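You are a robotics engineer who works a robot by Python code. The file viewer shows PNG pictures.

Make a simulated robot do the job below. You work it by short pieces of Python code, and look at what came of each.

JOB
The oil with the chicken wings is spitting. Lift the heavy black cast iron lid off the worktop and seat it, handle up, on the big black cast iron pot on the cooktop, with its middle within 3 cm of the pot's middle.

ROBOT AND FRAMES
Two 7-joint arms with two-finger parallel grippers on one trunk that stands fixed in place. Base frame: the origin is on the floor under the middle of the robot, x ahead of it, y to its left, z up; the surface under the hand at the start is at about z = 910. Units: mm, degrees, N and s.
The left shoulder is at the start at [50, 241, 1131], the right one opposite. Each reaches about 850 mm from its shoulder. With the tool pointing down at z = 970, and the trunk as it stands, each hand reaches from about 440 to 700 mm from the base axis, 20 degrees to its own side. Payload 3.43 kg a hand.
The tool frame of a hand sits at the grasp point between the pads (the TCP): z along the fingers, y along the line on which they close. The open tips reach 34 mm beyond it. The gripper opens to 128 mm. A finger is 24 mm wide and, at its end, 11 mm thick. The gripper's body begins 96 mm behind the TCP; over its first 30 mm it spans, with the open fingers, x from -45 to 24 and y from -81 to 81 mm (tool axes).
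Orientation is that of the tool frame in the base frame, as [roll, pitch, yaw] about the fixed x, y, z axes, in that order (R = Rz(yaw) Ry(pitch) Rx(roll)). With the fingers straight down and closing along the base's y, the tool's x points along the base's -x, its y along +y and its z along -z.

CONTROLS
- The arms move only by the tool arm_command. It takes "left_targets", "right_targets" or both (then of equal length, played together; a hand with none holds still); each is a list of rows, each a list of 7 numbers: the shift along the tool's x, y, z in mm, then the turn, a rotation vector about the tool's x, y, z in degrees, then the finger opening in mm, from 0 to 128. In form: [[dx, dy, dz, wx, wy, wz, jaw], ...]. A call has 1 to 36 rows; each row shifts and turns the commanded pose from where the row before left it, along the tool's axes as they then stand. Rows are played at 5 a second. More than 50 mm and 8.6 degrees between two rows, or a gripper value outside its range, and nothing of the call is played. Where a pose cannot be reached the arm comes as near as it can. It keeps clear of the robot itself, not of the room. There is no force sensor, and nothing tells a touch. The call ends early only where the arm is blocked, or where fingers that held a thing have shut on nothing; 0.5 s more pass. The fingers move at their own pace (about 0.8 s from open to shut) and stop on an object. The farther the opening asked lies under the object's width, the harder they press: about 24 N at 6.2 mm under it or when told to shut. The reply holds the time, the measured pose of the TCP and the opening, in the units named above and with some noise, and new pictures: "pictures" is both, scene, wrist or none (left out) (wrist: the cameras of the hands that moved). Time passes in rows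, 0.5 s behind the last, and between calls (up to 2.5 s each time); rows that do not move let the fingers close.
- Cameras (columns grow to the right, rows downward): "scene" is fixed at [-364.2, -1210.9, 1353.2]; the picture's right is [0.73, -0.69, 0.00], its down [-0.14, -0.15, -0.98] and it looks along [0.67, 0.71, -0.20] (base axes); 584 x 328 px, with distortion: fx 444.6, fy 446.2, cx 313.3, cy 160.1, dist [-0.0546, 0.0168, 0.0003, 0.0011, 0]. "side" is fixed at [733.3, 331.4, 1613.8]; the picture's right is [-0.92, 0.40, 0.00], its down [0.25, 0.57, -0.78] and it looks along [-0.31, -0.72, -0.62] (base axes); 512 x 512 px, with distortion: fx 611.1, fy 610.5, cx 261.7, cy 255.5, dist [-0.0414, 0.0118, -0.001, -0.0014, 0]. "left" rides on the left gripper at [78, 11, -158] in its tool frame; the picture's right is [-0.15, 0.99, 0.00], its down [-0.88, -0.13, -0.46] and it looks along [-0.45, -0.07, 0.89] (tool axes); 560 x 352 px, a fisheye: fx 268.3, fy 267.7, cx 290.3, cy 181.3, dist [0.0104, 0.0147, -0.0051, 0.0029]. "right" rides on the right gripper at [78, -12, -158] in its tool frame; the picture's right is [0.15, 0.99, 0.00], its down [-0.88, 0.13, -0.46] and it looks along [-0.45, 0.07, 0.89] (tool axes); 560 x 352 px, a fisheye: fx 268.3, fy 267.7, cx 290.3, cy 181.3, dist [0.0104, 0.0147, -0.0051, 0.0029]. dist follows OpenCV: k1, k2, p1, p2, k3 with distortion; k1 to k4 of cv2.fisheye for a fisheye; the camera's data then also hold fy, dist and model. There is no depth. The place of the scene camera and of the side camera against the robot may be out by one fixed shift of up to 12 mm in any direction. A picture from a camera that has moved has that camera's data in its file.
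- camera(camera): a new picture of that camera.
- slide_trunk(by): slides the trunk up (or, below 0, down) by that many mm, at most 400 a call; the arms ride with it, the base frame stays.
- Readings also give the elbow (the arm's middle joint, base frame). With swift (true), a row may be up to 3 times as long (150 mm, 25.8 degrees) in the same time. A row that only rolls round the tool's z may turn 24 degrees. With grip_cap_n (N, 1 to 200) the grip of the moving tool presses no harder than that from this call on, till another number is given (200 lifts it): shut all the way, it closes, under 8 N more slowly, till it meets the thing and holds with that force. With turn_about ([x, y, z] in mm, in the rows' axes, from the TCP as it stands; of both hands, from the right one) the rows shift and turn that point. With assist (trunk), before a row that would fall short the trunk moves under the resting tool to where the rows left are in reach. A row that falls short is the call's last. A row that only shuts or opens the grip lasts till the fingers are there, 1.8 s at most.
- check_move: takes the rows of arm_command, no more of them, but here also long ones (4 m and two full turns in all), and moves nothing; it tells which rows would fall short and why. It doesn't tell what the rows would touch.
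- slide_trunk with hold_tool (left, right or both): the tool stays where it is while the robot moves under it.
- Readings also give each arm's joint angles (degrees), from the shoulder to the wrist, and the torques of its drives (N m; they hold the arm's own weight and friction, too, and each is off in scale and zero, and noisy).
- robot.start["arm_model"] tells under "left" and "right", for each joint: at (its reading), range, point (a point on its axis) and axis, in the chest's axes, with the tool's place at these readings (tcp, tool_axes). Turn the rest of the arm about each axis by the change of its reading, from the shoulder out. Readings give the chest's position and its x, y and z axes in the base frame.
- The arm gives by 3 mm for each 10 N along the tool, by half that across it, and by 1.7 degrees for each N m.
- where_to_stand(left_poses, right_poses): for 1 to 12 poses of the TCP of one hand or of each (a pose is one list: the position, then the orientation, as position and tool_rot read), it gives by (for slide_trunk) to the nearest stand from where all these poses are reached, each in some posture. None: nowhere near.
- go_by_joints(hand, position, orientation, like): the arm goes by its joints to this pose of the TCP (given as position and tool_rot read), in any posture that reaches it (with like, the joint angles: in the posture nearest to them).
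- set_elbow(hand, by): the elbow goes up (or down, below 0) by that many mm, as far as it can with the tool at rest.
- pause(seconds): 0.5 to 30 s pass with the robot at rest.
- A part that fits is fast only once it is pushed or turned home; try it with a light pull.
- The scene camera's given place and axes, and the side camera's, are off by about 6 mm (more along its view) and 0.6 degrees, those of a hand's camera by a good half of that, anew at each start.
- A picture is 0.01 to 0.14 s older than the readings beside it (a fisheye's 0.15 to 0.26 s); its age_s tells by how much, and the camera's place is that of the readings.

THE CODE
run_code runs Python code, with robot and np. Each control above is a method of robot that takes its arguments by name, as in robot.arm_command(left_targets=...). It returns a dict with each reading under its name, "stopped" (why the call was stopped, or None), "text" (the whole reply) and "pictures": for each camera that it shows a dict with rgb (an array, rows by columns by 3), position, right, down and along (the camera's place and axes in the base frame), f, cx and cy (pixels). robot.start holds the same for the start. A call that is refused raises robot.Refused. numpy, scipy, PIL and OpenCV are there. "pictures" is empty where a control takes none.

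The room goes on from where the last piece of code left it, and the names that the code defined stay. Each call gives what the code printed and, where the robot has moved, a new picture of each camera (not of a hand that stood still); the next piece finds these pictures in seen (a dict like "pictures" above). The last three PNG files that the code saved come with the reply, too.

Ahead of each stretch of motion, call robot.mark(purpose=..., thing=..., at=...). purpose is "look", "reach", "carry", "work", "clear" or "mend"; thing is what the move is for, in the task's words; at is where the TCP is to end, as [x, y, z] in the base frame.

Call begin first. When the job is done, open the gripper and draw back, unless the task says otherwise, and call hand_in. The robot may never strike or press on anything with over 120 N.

Request:
begin()

```text
The code runs in /workdir/runs/start0.
clock: 0.0
left_position: [367.3, -69.1, 1213.1]
left_tool_rot: [-179.9, 0.0, -179.8]
left_width: 128.0
left_joint angles: [132.9, -4.5, -86.4, 61.5, -50.8, 108.5, -105.9]
left_joint torques: [11.82, 4.37, 5.64, -2.77, 0.01, -0.09, 0.06]
left_elbow: [275.9, 200.5, 1341.8]
right_position: [239.5, -369.6, 1235.5]
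right_tool_rot: [-179.9, 0.0, -180.0]
right_width: 127.8
right_joint angles: [20.5, 130.1, 20.5, 103.2, -37.4, 115.2, -154.2]
right_joint torques: [1.9, 7.08, 3.42, -3.89, 0.08, -0.01, -0.04]
right_elbow: [-3.9, -472.8, 1331.4]
trunk travel left (down, up): [-303.0, 98.0]
chest position: [-0.3, -0.4, 1131.0]
chest axes: [[1.0, 0.0, 0.0], [0.0, 1.0, 0.0], [0.0, 0.0, 1.0]]
at 0 s; pictures: scene, right, left, side
```

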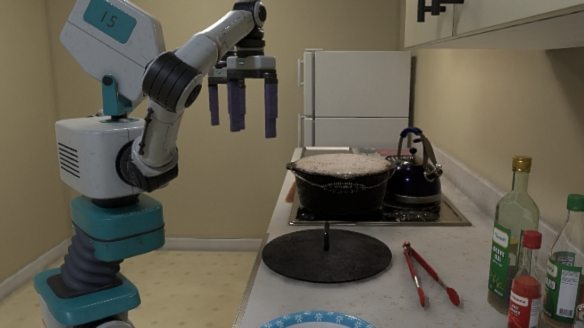

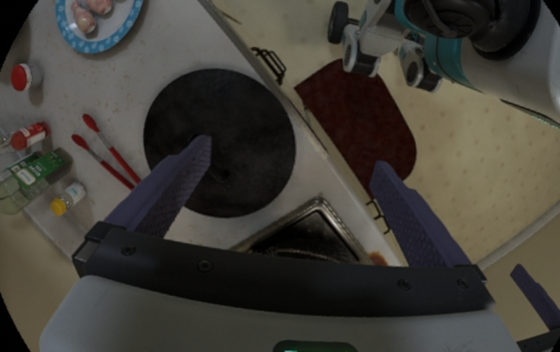

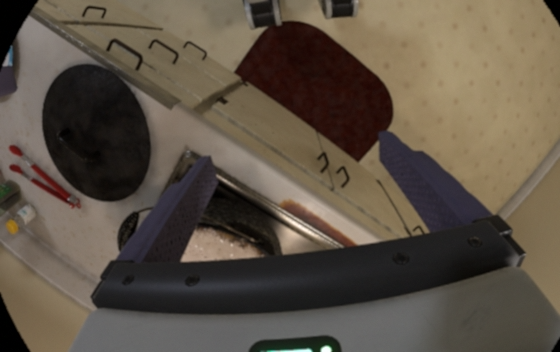

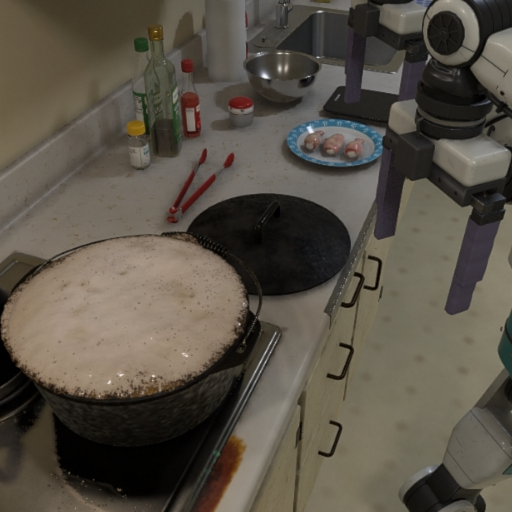

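```python
import cv2, json
from PIL import Image
S=robot.start
print(S.keys())
for k,v in S['pictures'].items():
    print(k,{a:b for a,b in v.items() if a!='rgb'})
    Image.fromarray(v['rgb']).save(f's_{k}.png')
print(S['arm_model'])
def crop(p,box,s,name,gain=1):
    a=p['rgb'].astype(float)/255
    a=(np.clip(a,0,1)**(1/gain)*255).astype(np.uint8)
    im=Image.fromarray(a).crop(box); im=im.resize((im.width*s,im.height*s),Image.BICUBIC); im.save(name)
P=S['pictures']
crop(P['scene'],(250,120,450,300),5,'a.png',1.6)
crop(P['side'],(170,170,370,320),5,'b.png',1.8)
crop(P['right'],(120,50,320,240),5,'c.png',1.8)
```

```text
dict_keys(['stopped', 'text', 'clock', 'left_position', 'left_tool_rot', 'left_width', 'left_joint angles', 'left_joint torques', 'left_elbow', 'right_position', 'right_tool_rot', 'right_width', 'right_joint angles', 'right_joint torques', 'right_elbow', 'trunk travel left (down, up)', 'chest position', 'chest axes', 'pictures', 'arm_model'])
scene {'position': array([ -364.2, -1210.9,  1353.2]), 'right': array([ 0.7259, -0.6878,  0.    ]), 'down': array([-0.1405, -0.1482, -0.9789]), 'along': array([ 0.6733,  0.7106, -0.2042]), 'f': 444.6, 'cx': 313.3, 'cy': 160.1, 'fy': 446.2, 'dist': array([-0.0546,  0.0168,  0.0003,  0.0011,  0.    ]), 'model': 'radial', 'age_s': 0.031}
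right {'position': array([ 162.1, -381.8, 1393.6]), 'right': array([-1.454e-01,  9.894e-01, -3.000e-04]), 'down': array([0.8805, 0.1295, 0.4559]), 'along': array([ 0.4511,  0.066 , -0.8901]), 'f': 268.3, 'cx': 290.3, 'cy': 181.3, 'fy': 267.7, 'dist': array([ 0.0104,  0.0147, -0.0051,  0.0029]), 'model': 'fisheye', 'age_s': 0.194}
left {'position': array([ 289.2,  -56.5, 1372. ]), 'right': array([ 1.445e-01,  9.895e-01, -5.000e-04]), 'down': array([ 0.8805, -0.1284,  0.4563]), 'along': array([ 0.4514, -0.0664, -0.8898]), 'f': 268.3, 'cx': 290.3, 'cy': 181.3, 'fy': 267.7, 'dist': array([ 0.0104,  0.0147, -0.0051,  0.0029]), 'model': 'fisheye', 'age_s': 0.188}
side {'position': array([ 733.3,  331.4, 1613.8]), 'right': array([-0.9177,  0.3972,  0.    ]), 'down': array([ 0.247 ,  0.5707, -0.7832]), 'along': array([-0.3111, -0.7187, -0.6218]), 'f': 611.1, 'cx': 261.7, 'cy': 255.5, 'fy': 610.5, 'dist': array([-0.0414,  0.0118, -0.001 , -0.0014,  0.    ]), 'model': 'radial', 'age_s': 0.028}
{'left': {'at': [132.88, -4.45, -86.38, 61.53, -50.77, 108.46, -105.87], 'range': [[-66.0, 170.0], [-23.0, 147.0], [-147.0, 147.0], [2.0, 144.0], [-164.0, 164.0], [-115.0, 115.0], [-172.0, 172.0]], 'point': [[50.0, 176.8, 0.0], [50.0, 241.2, 0.0], [117.9, 233.9, 63.1], [274.5, 197.2, 210.2], [313.3, 117.8, 252.7], [366.5, -68.2, 317.5], [366.5, -68.2, 262.5]], 'axis': [[0.0, -1.0, 0.0], [-0.6804, 0.0, 0.7328], [-0.7306, 0.0776, -0.6784], [0.6755, -0.0629, -0.7347], [-0.2607, 0.9117, -0.3177], [0.9615, 0.2748, -0.0003], [0.0, 0.0011, 1.0]], 'slides': [False, False, False, False, False, False, False], 'tcp': [366.5, -68.4, 81.5], 'tool_axes': [[-1.0, -0.0014, 0.0], [-0.0014, 1.0, -0.0011], [0.0, -0.0011, -1.0]]}, 'right': {'at': [20.49, 130.08, 20.49, 103.22, -37.36, 115.16, -154.2], 'range':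 [[-66.0, 170.0], [-23.0, 147.0], [-147.0, 147.0], [2.0, 144.0], [-164.0, 164.0], [-115.0, 115.0], [-172.0, 172.0]], 'point': [[50.0, -176.7, 0.0], [50.0, -241.1, 0.0], [29.0, -312.3, 56.1], [-4.2, -473.9, 198.5], [73.2, -449.9, 253.8], [239.3, -369.4, 340.6], [239.4, -369.4, 285.6]], 'axis': [[0.0, -1.0, 0.0], [-0.9367, 0.0, -0.3501], [-0.2254, -0.7652, 0.6031], [-0.5788, 0.6031, 0.5489], [0.8145, 0.3943, 0.4256], [-0.4357, 0.9001, -0.0002], [0.0006, 0.0, -1.0]], 'slides': [False, False, False, False, False, False, False], 'tcp': [239.5, -369.4, 104.6], 'tool_axes': [[-1.0, -0.0005, -0.0006], [-0.0005, 1.0, 0.0], [0.0006, 0.0, -1.0]]}}
at 0 s; pictures: a.png, b.png, c.png
```

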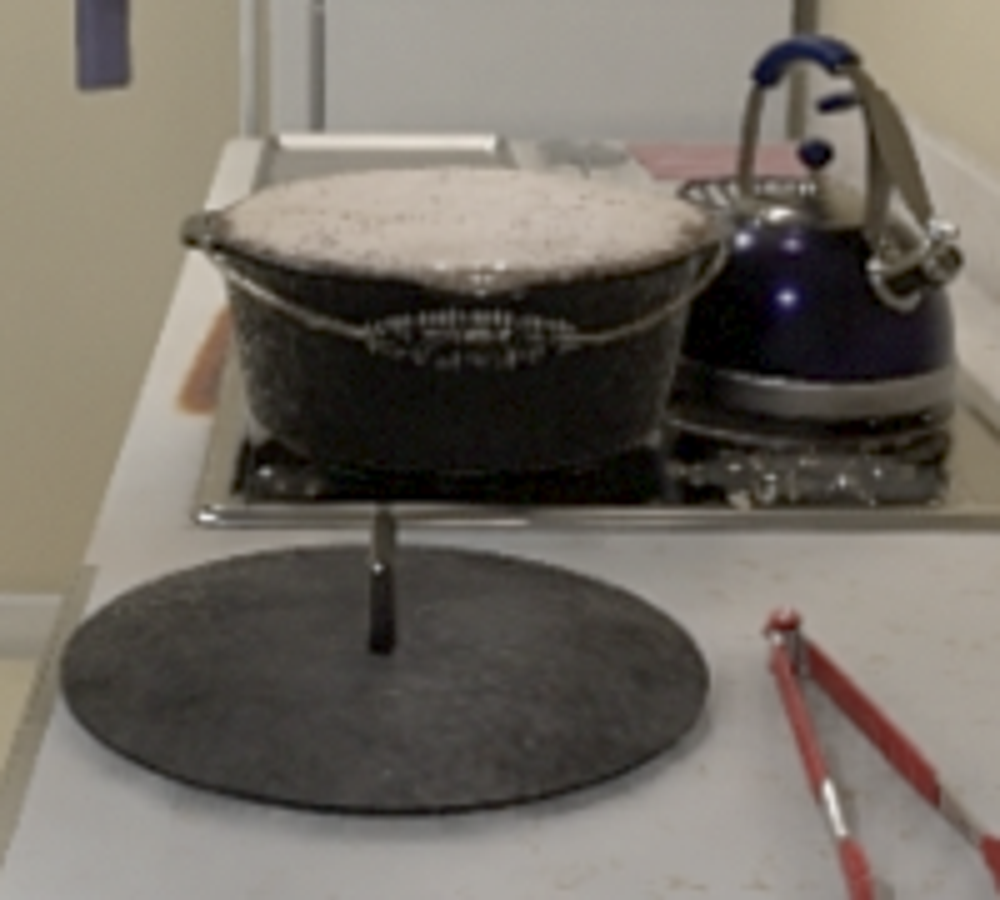

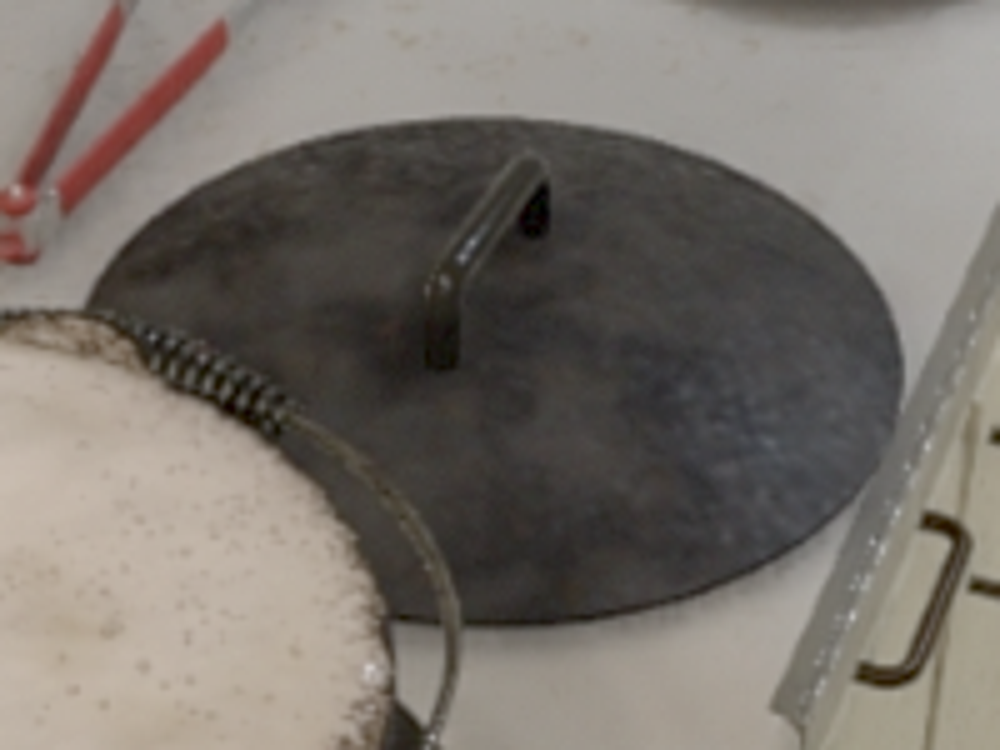

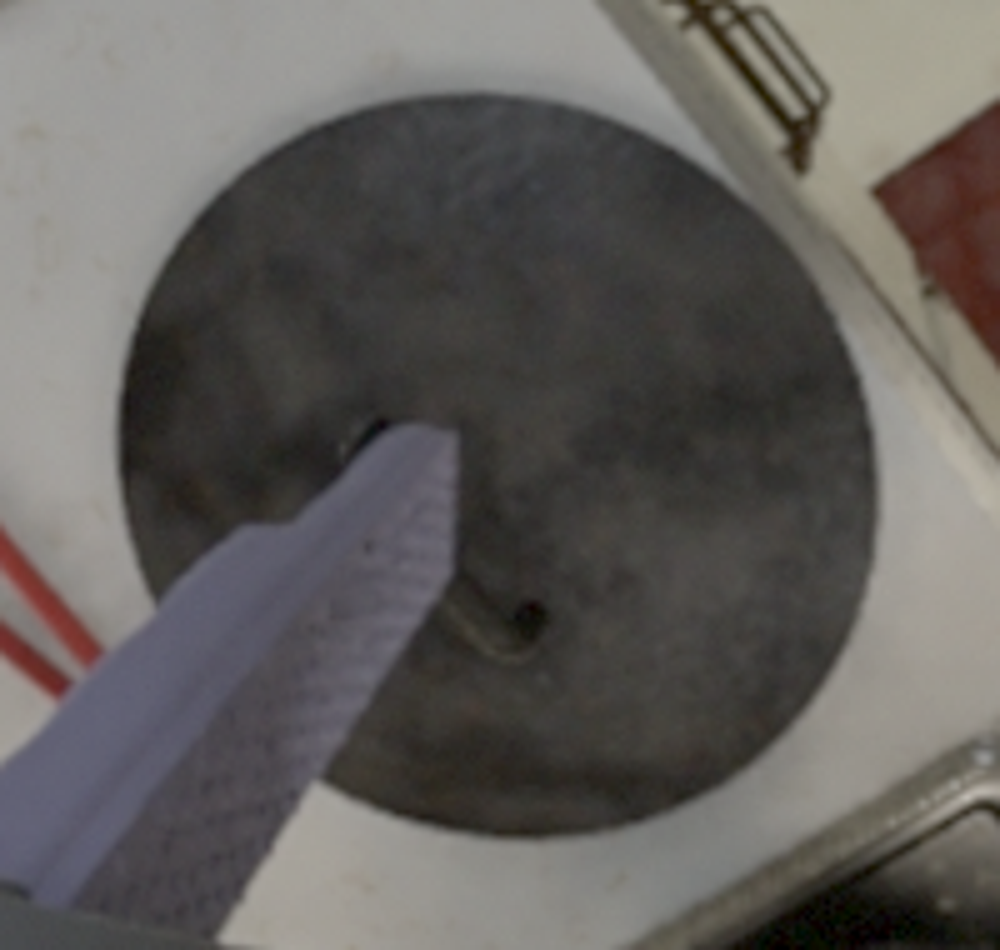

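```python
from scipy.spatial.transform import Rotation as Rot
from scipy.optimize import least_squares
def KK(p): return np.array([[p['f'],0,p['cx']],[0,p['fy'],p['cy']],[0,0,1.]])
def RR(p):
    M=np.array([p['right'],p['down'],p['along']]); u,s,vt=np.linalg.svd(M); return u@vt
def proj(p,X):
    X=np.atleast_2d(np.array(X,float)); c=(X-p['position'])@RR(p).T
    if p['model']=='fisheye':
        r=np.hypot(c[:,0],c[:,1]); th=np.arctan2(r,c[:,2]); k=p['dist']
        td=th*(1+k[0]*th**2+k[1]*th**4+k[2]*th**6+k[3]*th**8)
        return np.c_[p['f']*td*c[:,0]/r+p['cx'],p['fy']*td*c[:,1]/r+p['cy']]
    return cv2.projectPoints(c,np.zeros(3),np.zeros(3),KK(p),np.array(p['dist'],float))[0].reshape(-1,2)
def ray(p,uv):
    uv=np.array(uv,float).reshape(-1,1,2)
    if p['model']=='fisheye': n=cv2.fisheye.undistortPoints(uv,KK(p),np.array(p['dist'],float))
    else: n=cv2.undistortPoints(uv,KK(p),np.array(p['dist'],float))
    n=n.reshape(-1,2); d=np.c_[n,np.ones(len(n))]@RR(p); return d/np.linalg.norm(d,axis=1,keepdims=True)
def onz(p,uv,z):
    d=ray(p,uv); return p['position']+d*((z-p['position'][2])/d[:,2])[:,None]
def tri(obs):
    A=np.zeros((3,3));b=np.zeros(3)
    for p,uv in obs:
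        d=ray(p,uv)[0];M=np.eye(3)-np.outer(d,d);A+=M;b+=M@p['position']
    X=np.linalg.solve(A,b)
    return X,[np.round(proj(p,X)[0]-uv,1) for p,uv in obs]
def avg(cam,n=5):
    ps=[robot.camera(camera=cam)['pictures'][cam] for i in range(n)]
    q=dict(ps[-1]); q['rgb']=np.mean([p['rgb'].astype(float) for p in ps],0)
    for k in ['position','right','down','along']: q[k]=np.mean([p[k] for p in ps],0)
    return q
A={c:avg(c,4) for c in ['scene','side','left','right']}
crop(A['side'],(0,210,300,470),4,'a.png',1.8)
crop(A['left'],(20,40,320,290),4,'b.png',1.8)
crop(A['scene'],(275,135,405,235),8,'c.png',1.8)
```

```text
at 0 s; pictures: a.png, b.png, c.png
```

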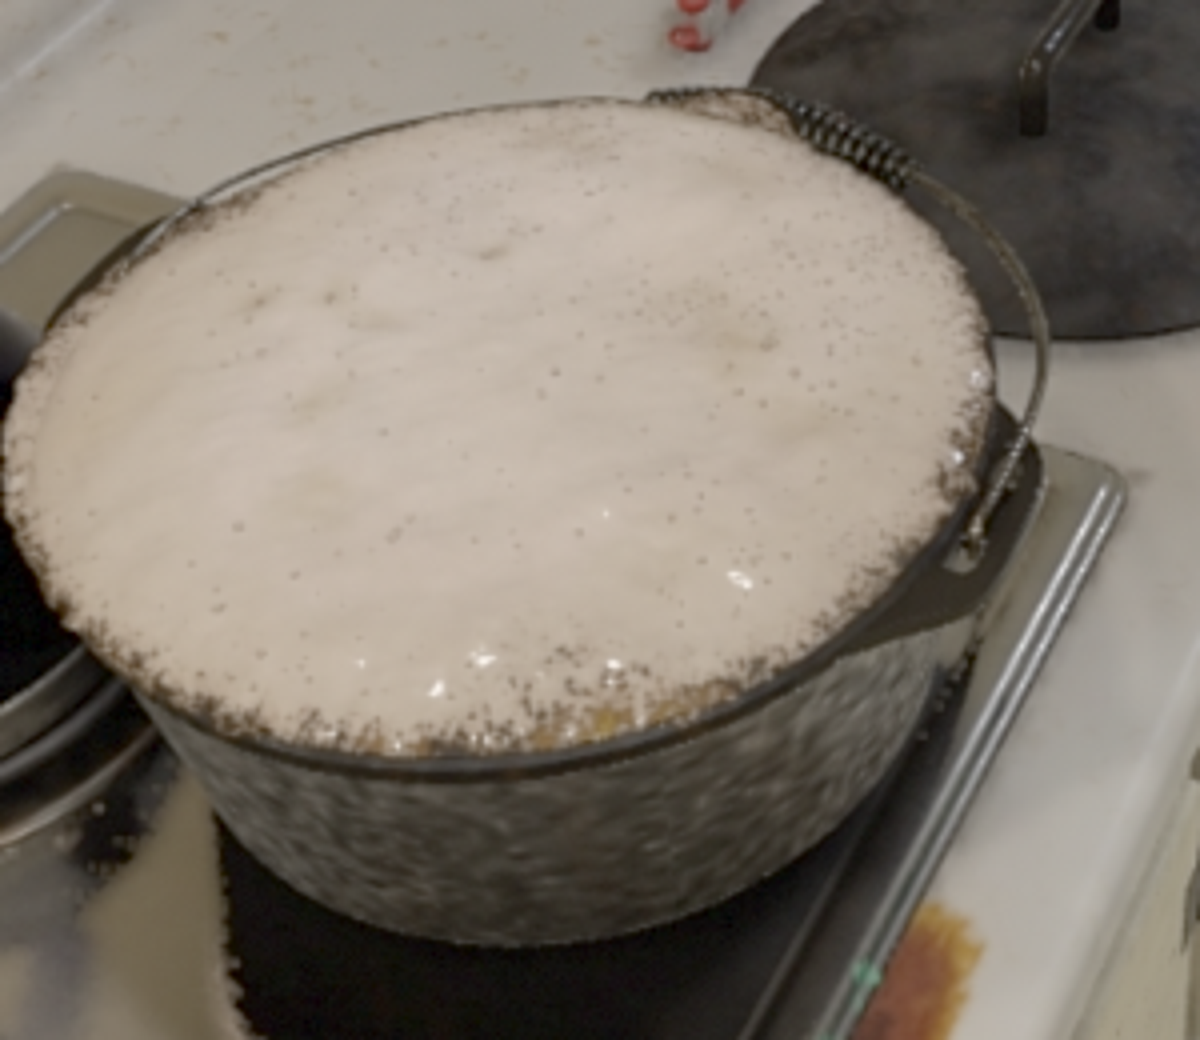

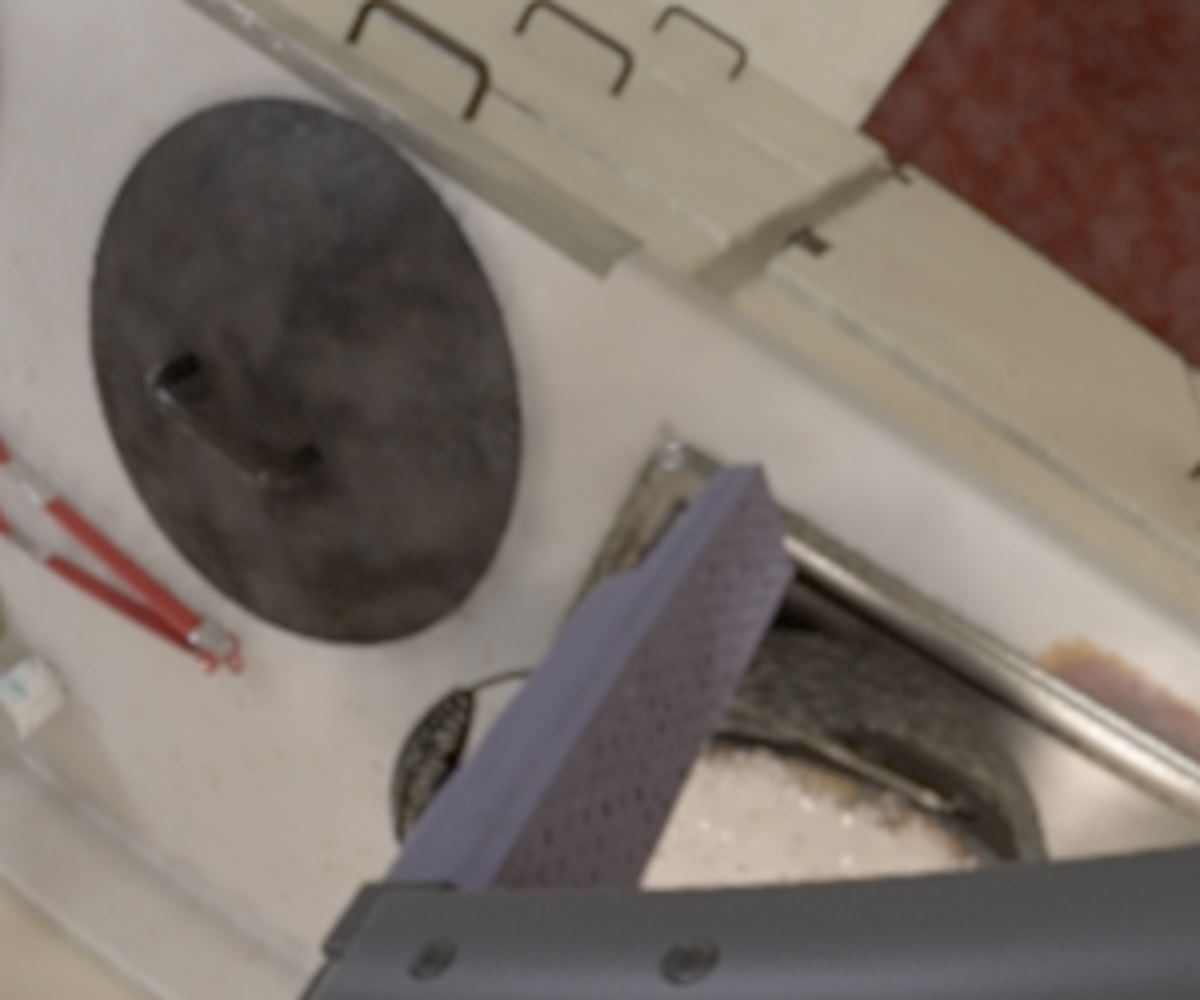

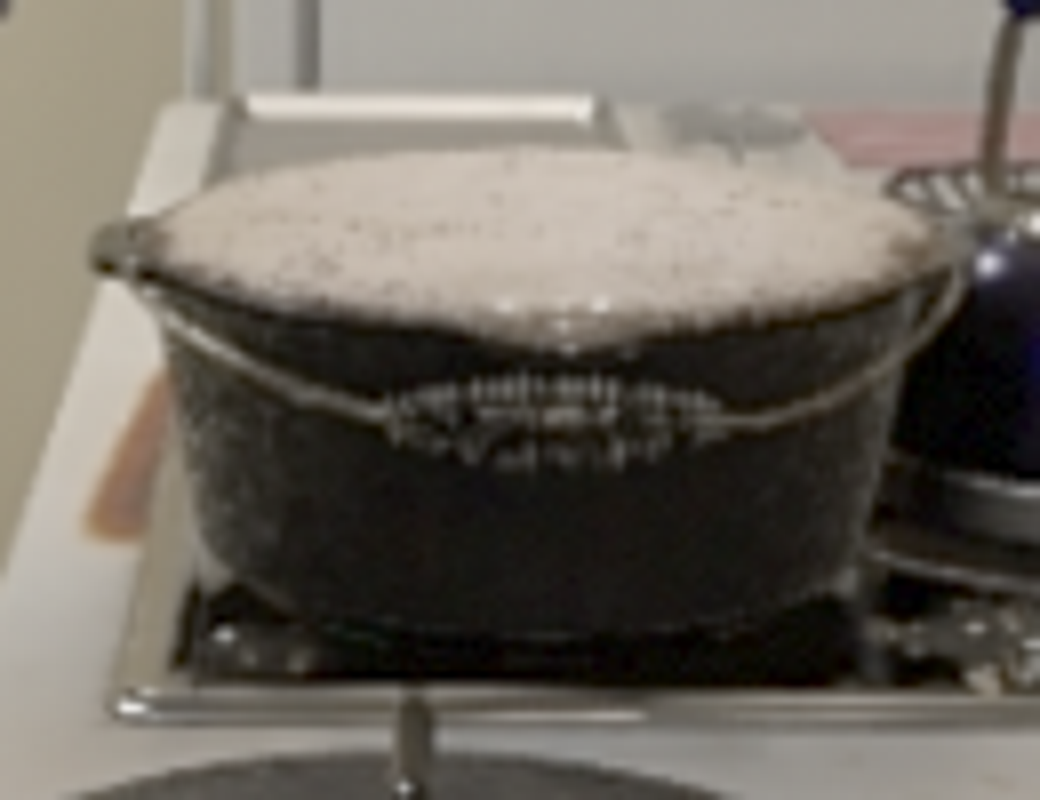

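```python
def un(pts,o,s): return (np.array(pts,float)+0.5)/s-0.5+np.array(o)
lidpts={
'scene':un([(62,672),(90,622),(160,578),(260,552),(480,548),(600,578),(680,625),(710,680),(680,735),(600,778),(480,806),(380,813),(260,800),(150,765),(85,720)],(250,120),5),
'side':un([(100,283),(160,215),(260,157),(380,124),(480,116),(620,130),(740,172),(850,255),(903,370),(870,480),(780,555),(660,607),(530,626),(420,622)],(170,170),5),
'right':un([(480,92),(350,118),(220,193),(140,315),(118,430),(135,560),(340,790),(430,824),(530,836),(660,812),(790,728),(862,600),(878,490),(850,340),(770,215),(640,122)],(120,50),5),
'left':un([(270,97),(180,123),(110,205),(90,320),(115,450),(180,560),(270,625),(360,644),(450,612),(505,530),(522,430),(498,300),(440,200),(350,120)],(20,40),4)}
for k,v in lidpts.items():
    for z in (910,920,930):
        X=onz(A[k],v,z)
        r=least_squares(lambda q:np.hypot(X[:,0]-q[0],X[:,1]-q[1])-q[2],[*X.mean(0)[:2],150])
        print(k,z,r.x.round(1),r.fun.std().round(1))
# handle feet
print('near foot(-)',tri([(A['scene'],un((381,650),(250,120),5)),(A['side'],un((535,228),(170,170),5)),(A['left'],un((190,365),(20,40),4))]))
print('far foot(+)',tri([(A['right'],un((530,618),(120,50),5)),(A['side'],un((442,360),(170,170),5)),(A['left'],un((308,456),(20,40),4))]))
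print('near top',tri([(A['scene'],un((380,570),(250,120),5)),(A['side'],un((532,165),(170,170),5)),(A['left'],un((160,388),(20,40),4))]))
print('far top',tri([(A['scene'],un((386,517),(250,120),5)),(A['right'],un((505,650),(120,50),5)),(A['side'],un((443,280),(170,170),5)),(A['left'],un((272,478),(20,40),4))]))
print('hob corner',tri([(A['scene'],un((125,708),(275,135),8)),(A['right'],un((985,755),(120,50),5)),(A['side'],un((1112,480),(0,210),4)),(A['left'],un((672,455),(20,40),4))]))
print('tong end',tri([(A['scene'],un((783,622),(250,120),5)),(A['side'],un((15,225),(170,170),5)),(A['left'],un((225,660),(20,40),4))]))
print('bail hinge',tri([(A['scene'],un((128,265),(275,135),8)),(A['side'],un((972,540),(0,210),4)),(A['left'],un((955,808),(20,40),4))]))
print('spout',tri([(A['scene'],un((570,350),(275,135),8)),(A['side'],un((755,92),(0,210),4))]))
```

```text
scene 910 [ 366.  -488.1  159.5] 1.6
scene 920 [ 349.6 -504.4  155.9] 1.6
scene 930 [ 333.1 -520.7  152.3] 1.6
side 910 [ 351.1 -526.   160.4] 1.6
side 920 [ 356.5 -513.8  158.1] 1.6
side 930 [ 361.9 -501.7  155.8] 1.6
right 910 [ 359.8 -503.3  159.3] 1.2
right 920 [ 355.7 -500.8  156. ] 1.2
right 930 [ 351.6 -498.3  152.8] 1.2
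left 910 [ 355.1 -508.8  160.2] 1.4
left 920 [ 353.7 -499.   156.8] 1.4
left 930 [ 352.3 -489.2  153.3] 1.3
near foot(-) (array([ 321.43156749, -536.00219357,  944.30896786]), [array([ 2. , -0.9]), array([2.6, 2.5]), array([-1.1,  0.3])])
far foot(+) (array([ 388.99781184, -472.32076165,  946.87059164]), [array([-0.5, -0.2]), array([1.9, 2. ]), array([-1.2,  1.8])])
near top (array([ 326.22045339, -528.38903446,  978.76729203]), [array([ 1.4, -0.4]), array([2.9, 2.6]), array([-1.5,  1.4])])
far top (array([ 386.29286709, -473.75613006,  977.24089283]), [array([ 1.7, -1.1]), array([ 0.1, -0.7]), array([2.7, 3.6]), array([-1.9,  1.2])])
hob corner (array([ 434.93954117, -281.92910581,  915.65947084]), [array([ 2.8, -1.2]), array([ 2.2, -2.4]), array([3.1, 3.4]), array([-2.6,  1.4])])
tong end (array([ 501.62109486, -629.83179734,  933.91120787]), [array([ 0.9, -0.6]), array([1.9, 3.2]), array([-1.5,  1.1])])
bail hinge (array([ 545.75388047, -151.94918386, 1047.4487586 ]), [array([ 1.6, -3. ]), array([3. , 8.5]), array([-4.6, -2.9])])
spout (array([ 531.64103391, -404.9353686 , 1054.23821917]), [array([ 2. , -1.1]), array([3.5, 2.2])])
at 0 s; pictures: none, as the robot has not moved
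```

```python
from PIL import ImageDraw
def overlay(p,box,s,name,curves=(),pts=(),gain=1.7):
    a=p['rgb'].astype(float)/255
    a=(np.clip(a,0,1)**(1/gain)*255).astype(np.uint8)
    im=Image.fromarray(a).crop(box); im=im.resize((im.width*s,im.height*s),Image.BICUBIC)
    d=ImageDraw.Draw(im); cols=['red','lime','cyan','yellow','magenta']
    for i,c in enumerate(curves):
        uv=(proj(p,c)-np.array(box[:2])+0.5)*s-0.5
        d.line([tuple(u) for u in uv],fill=cols[i%5],width=1)
    for X in pts:
        u=(proj(p,X)[0]-np.array(box[:2])+0.5)*s-0.5
        d.ellipse([u[0]-2,u[1]-2,u[0]+2,u[1]+2],fill='red')
    im.save(name)
def Rm(rpy): return Rot.from_euler('xyz',rpy,degrees=True).as_matrix()
def tips(pos,rpy,w):
    out=[]
    for s in (1,-1):
        q=np.array([[12,s*w/2,34],[-12,s*w/2,34],[-12,s*(w/2+11),34],[12,s*(w/2+11),34],[12,s*w/2,34]])
        out.append(np.array(pos)+q@Rm(rpy).T)
    return out
T=tips(S['left_position'],S['left_tool_rot'],128)+tips(S['right_position'],S['right_tool_rot'],128)
overlay(A['scene'],(195,60,295,150),9,'a.png',T)
overlay(A['side'],(360,180,512,330),6,'b.png',T)
overlay(A['side'],(330,20,450,130),7,'c.png',T)
```

```text
at 0 s; pictures: a.png, b.png, c.png
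```

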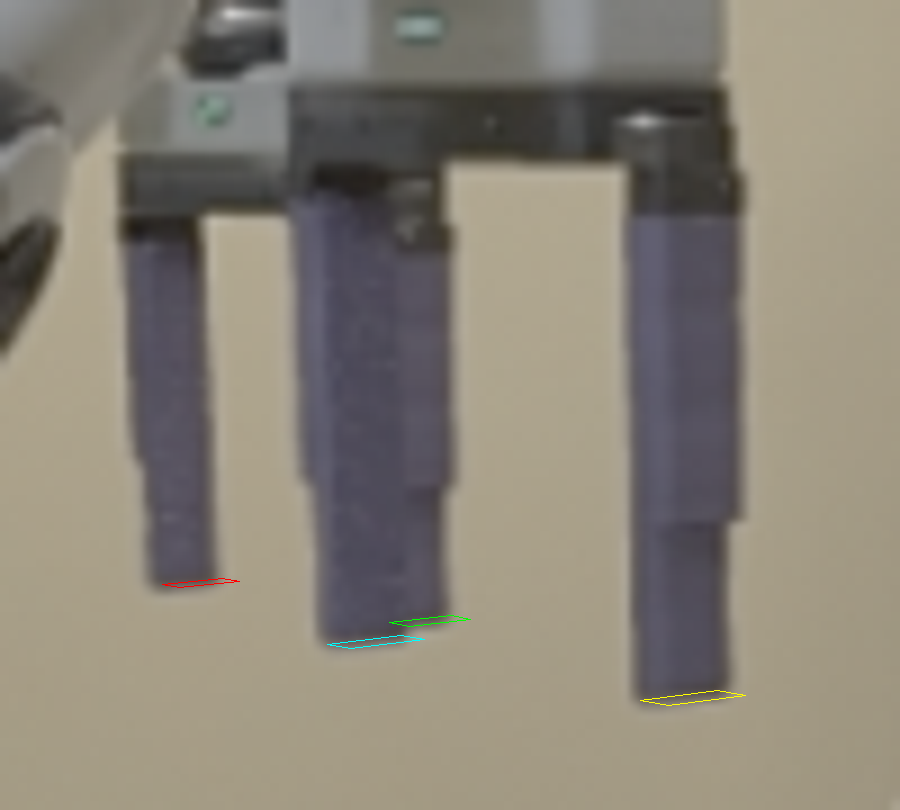

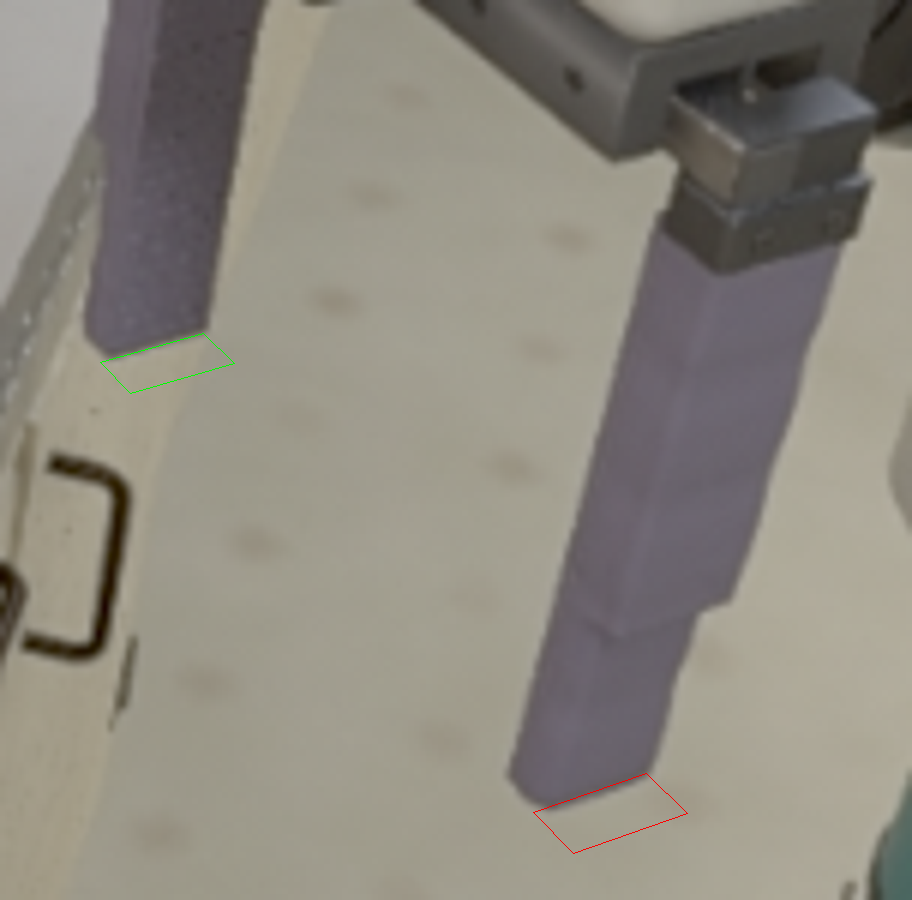

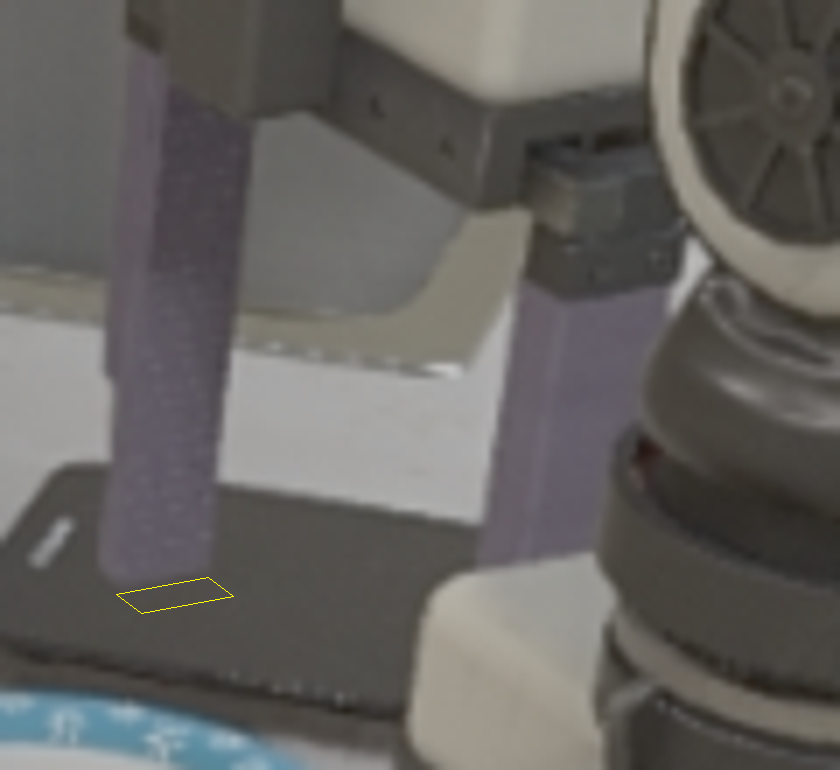

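```python
cams=['scene','side','left','right']
TC=[t[:4].mean(0) for t in T]
known=[('scene',TC[0],un((182,586),(195,60),9)),('scene',TC[1],un((410,624),(195,60),9)),('scene',TC[2],un((363,644),(195,60),9)),('scene',TC[3],un((683,700),(195,60),9)),
('side',TC[0],un((583,772),(360,180),6)),('side',TC[1],un((146,328),(360,180),6)),('side',TC[3],un((157,571),(330,20),7))]
feat={
'nf':[('scene',un((381,650),(250,120),5)),('side',un((535,228),(170,170),5)),('left',un((190,365),(20,40),4))],
'ff':[('right',un((530,618),(120,50),5)),('side',un((442,360),(170,170),5)),('left',un((308,456),(20,40),4))],
'nt':[('scene',un((380,570),(250,120),5)),('side',un((532,165),(170,170),5)),('left',un((160,388),(20,40),4))],
'ft':[('scene',un((386,517),(250,120),5)),('right',un((505,650),(120,50),5)),('side',un((443,280),(170,170),5)),('left',un((272,478),(20,40),4))],
'hob':[('scene',un((125,708),(275,135),8)),('right',un((985,755),(120,50),5)),('side',un((1112,480),(0,210),4)),('left',un((672,455),(20,40),4))],
'tong':[('scene',un((783,622),(250,120),5)),('side',un((15,225),(170,170),5)),('left',un((225,660),(20,40),4))],
'bail':[('scene',un((128,265),(275,135),8)),('side',un((972,540),(0,210),4)),('left',un((955,808),(20,40),4))],
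'spout':[('scene',un((570,350),(275,135),8)),('side',un((755,92),(0,210),4))]}
potpts={'side':un([(135,690),(230,742),(330,768),(450,777),(570,767),(700,730),(790,682),(997,375),(975,285),(930,222),(560,100),(440,116),(320,155),(3,480),(25,570),(20,375)],(0,210),4),
'scene':un([(200,293),(280,313),(380,327),(700,335),(800,318),(880,298)],(275,135),8),
'left':un([(720,735),(790,745),(860,775),(930,815),(985,858)],(20,40),4)}
def adj(p,d):
    q=dict(p); M=RR(p)@Rot.from_rotvec(np.radians(d[3:])).as_matrix().T
    q['right'],q['down'],q['along']=M; q['position']=p['position']+d[:3]; return q
def circ(c,r,n=361):
    t=np.linspace(0,2*np.pi,n); return np.c_[c[0]+r*np.cos(t),c[1]+r*np.sin(t),np.full(n,c[2])]
def cres(p,uv,c,r):
    U=proj(p,circ(c,r,241)); a=U[:-1]; b=U[1:]; ab=b-a
    out=[]
    for u in uv:
        t=np.clip(((u-a)*ab).sum(1)/(ab*ab).sum(1),0,1); d=u-(a+ab*t[:,None]); n=np.linalg.norm(d,axis=1); i=n.argmin()
        out.append(n[i]*np.sign(ab[i,0]*d[i,1]-ab[i,1]*d[i,0]))
    return np.array(out)
fk=list(feat)
x0=np.r_[np.zeros(27),354,-502,920,156,630,-260,1055,156,np.concatenate([tri([(A[c],u) for c,u in feat[k]])[0] for k in fk])]
def getc(x):
    return {c:adj(A[c],x[6*i:6*i+6]+(np.r_[x[24:27],0,0,0] if i<2 else 0)) for i,c in enumerate(cams)}
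def res(x):
    C=getc(x); r=[]
    for i in range(4): r+=list(x[6*i:6*i+3]/(4 if i<2 else 2.2))+list(x[6*i+3:6*i+6]/(0.4 if i<2 else 0.25))
    r+=list(x[24:27]/5)
    for c,X,u in known: r+=list((proj(C[c],X)[0]-u)/0.7)
    for c in lidpts: r+=list(cres(C[c],lidpts[c],x[27:30],x[30])/0.7)
    for c in potpts: r+=list(cres(C[c],potpts[c],x[31:34],x[34])/1.2)
    for j,k in enumerate(fk):
        for c,u in feat[k]: r+=list((proj(C[c],x[35+3*j:38+3*j])[0]-u)/1.2)
    return np.array(r)
sol=least_squares(res,x0,loss='soft_l1'); x=sol.x
np.set_printoptions(suppress=True,precision=1,linewidth=150)
print(x[:24].reshape(4,6).round(2),x[24:27]); print('lid',x[27:31],'pot',x[31:35])
for j,k in enumerate(fk): print(k,x[35+3*j:38+3*j])
print(np.sqrt(np.diag(np.linalg.inv(sol.jac.T@sol.jac)))[27:35], sol.fun.std())
C=getc(x)
cv=[circ(x[27:30],x[30]),circ(x[31:34],x[34]),x[35:47].reshape(4,3)[[0,2,3,1]]]
overlay(C['side'],(0,180,370,470),3,'a.png',cv)
overlay(C['scene'],(250,135,420,295),6,'b.png',cv)
overlay(C['left'],(20,40,320,290),4,'c.png',cv)
```

```text
[[-1.6  0.2  0.5  0.1  0.1 -0.4]
 [ 2.5  2.  -0.5  0.4  0.3 -0.1]
 [ 1.  -1.6 -0.4  0.1 -0.1  0. ]
 [-0.5  0.3 -0.1  0.   0.1  0.2]] [ 1.1  4.  -0.1]
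lid [ 355.6 -500.3  917.5  156.5] pot [ 659.8 -275.8 1050.3  160.8]
nf [ 322.7 -532.2  942.2]
ff [ 388.8 -470.2  942.7]
nt [ 327.5 -524.8  976.7]
ft [ 387.1 -472.1  974.8]
hob [ 436.2 -279.2  912.9]
tong [ 502.3 -627.6  930.6]
bail [ 547.8 -146.9 1054.4]
spout [ 534.5 -401.4 1050.5]
[1.5 1.8 1.5 0.5 1.6 2.4 1.7 1. ] 0.7515374342114787
at 0 s; pictures: a.png, b.png, c.png
```

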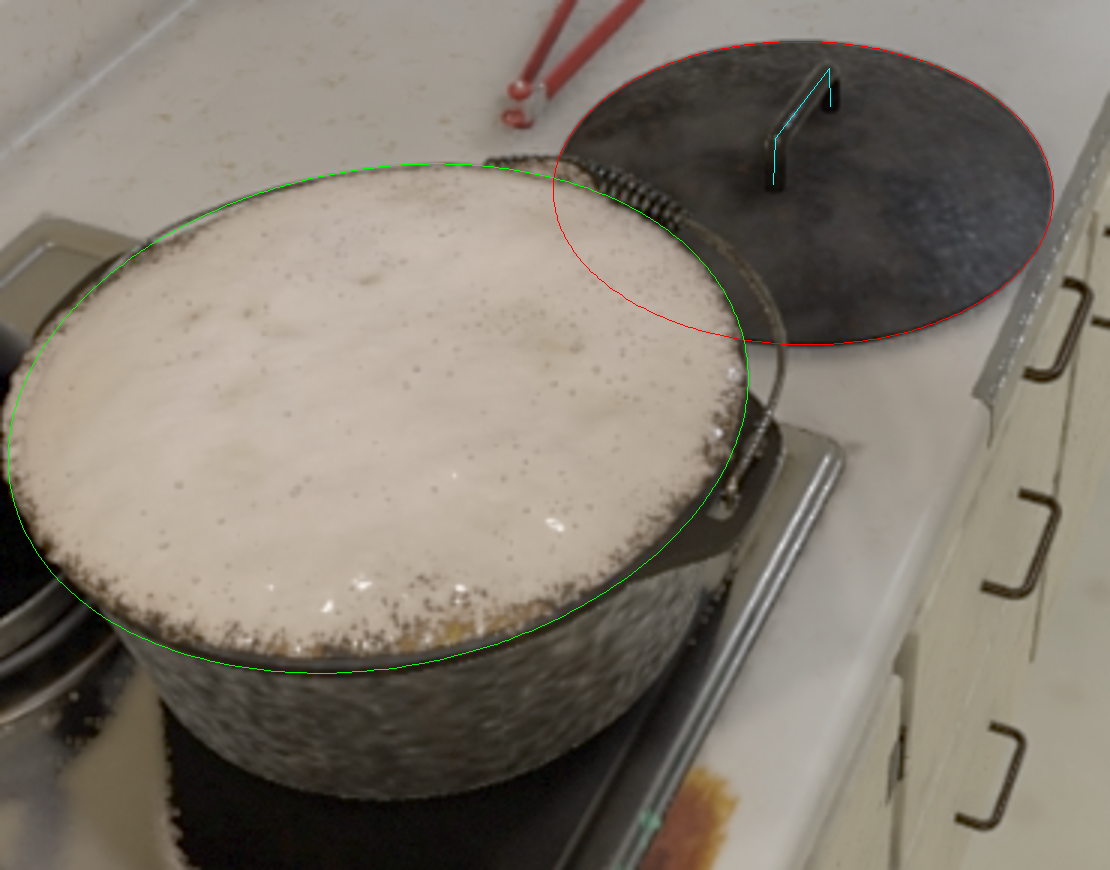

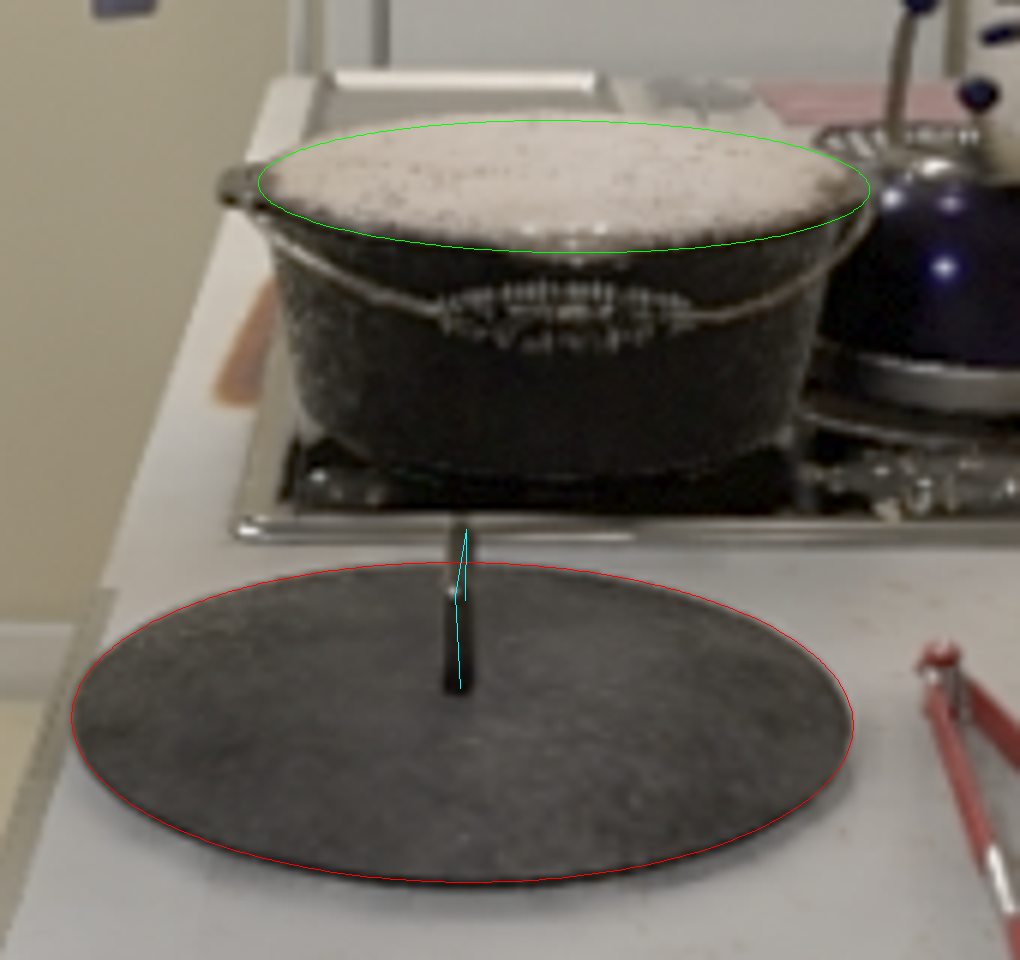

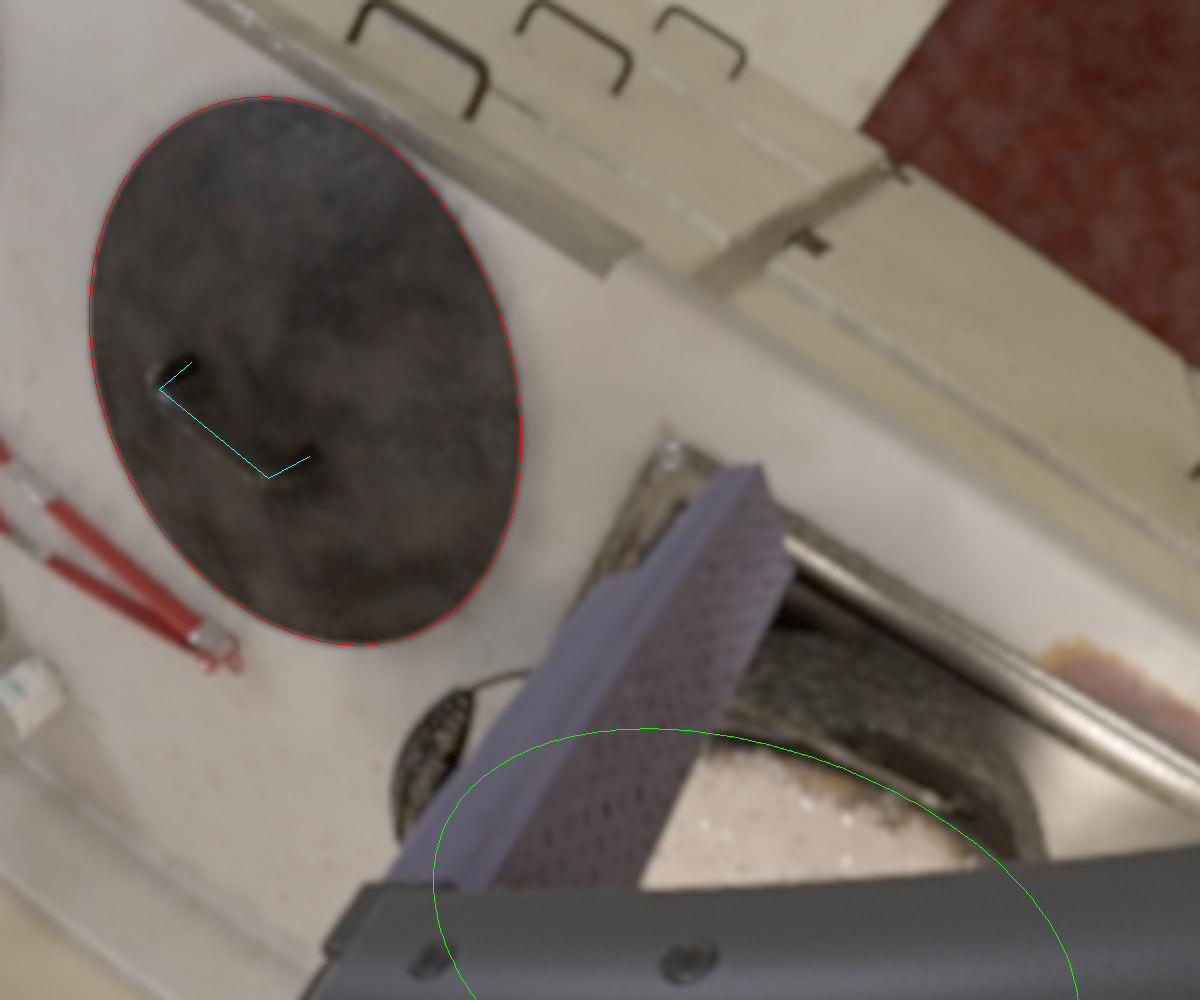

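```python
from scipy.spatial.transform import Slerp
def Rtool(h,a):
    u=np.array([np.cos(np.radians(h)),np.sin(np.radians(h)),0]); a=np.radians(a)
    z=u*np.sin(a)+np.array([0,0,-np.cos(a)]); xx=u*np.cos(a)+np.array([0,0,np.sin(a)])
    return np.c_[xx,np.cross(z,xx),z]
def rpy(R): return list(Rot.from_matrix(R).as_euler('xyz',degrees=True))
def rows(p0,R0,path):
    out=[]
    for p,R,j in path:
        out.append([*map(float,R0.T@(p-p0)),*map(float,Rot.from_matrix(R0.T@R).as_rotvec(degrees=True)),float(j)]); p0,R0=p,R
    return out
def ease(n,k=0.25):
    t=(np.arange(n)+0.5)/n; v=np.minimum(1,np.minimum(t,1-t)/k); return np.cumsum(v)/v.sum()
def bez(P,s):
    P=[np.array(p,float) for p in P]
    while len(P)>1: P=[a*(1-s)+b*s for a,b in zip(P[:-1],P[1:])]
    return P[0]
B=np.array([355.8,-500.,976]); POT=np.array([659.,-276,1053])
p0=np.array([239.4,-369.6,1235.5]); R0=Rtool(180,0)
for al,hf in [(15,0),(20,5),(20,20)]:
    Rg=Rtool(42.7,al); G=B-8.6*Rg[:,2]; PRE=G-75*Rg[:,2]
    path=[(bez([p0,PRE-90*Rg[:,2],PRE],s),Rtool(180+(42.7-180)*s,al*s),128+(56-128)*s) for s in ease(21,0.2)]
    path+=[(G,Rg,56),(G+[0,0,180],Rg,56)]
    Rf=Rtool(hf,al); F=np.r_[POT[:2],B[2]]-8.6*Rf[:,2]
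    path+=[(F+[0,0,185],Rf,56),(F+[0,0,135],Rf,56),(F+[0,0,135]-100*Rf[:,2],Rf,56)]
    print(al,hf,robot.check_move(right_targets=rows(p0,R0,path))['text'])
crop(A['scene'],(292,0,584,328),3,'a.png',1.5)
crop(A['side'],(240,190,300,255),14,'b.png',2.2)
crop(A['scene'],(305,212,350,260),18,'c.png',2.0)
```

```text
15 0 right hand would fall short: row 24, 25, 26 (row 24: joint 2 at its end (1 is at the shoulder); short by 65.0 mm and 7.0 degrees; another posture of the arm reaches the last pose; with assist the robot looks for a place from which the rows are in reach)
20 5 right hand would fall short: row 24, 25, 26 (row 24: joint 2 at its end (1 is at the shoulder); short by 41.0 mm and 4.0 degrees; another posture of the arm reaches the last pose; with assist the robot looks for a place from which the rows are in reach)
20 20 right hand would fall short: row 24, 25, 26 (row 24: joint 2 at its end (1 is at the shoulder); short by 41.0 mm and 2.0 degrees; another posture of the arm reaches the last pose; with assist the robot looks for a place from which the rows are in reach)
at 0 s; pictures: scene, side, a.png, b.png, c.png
```

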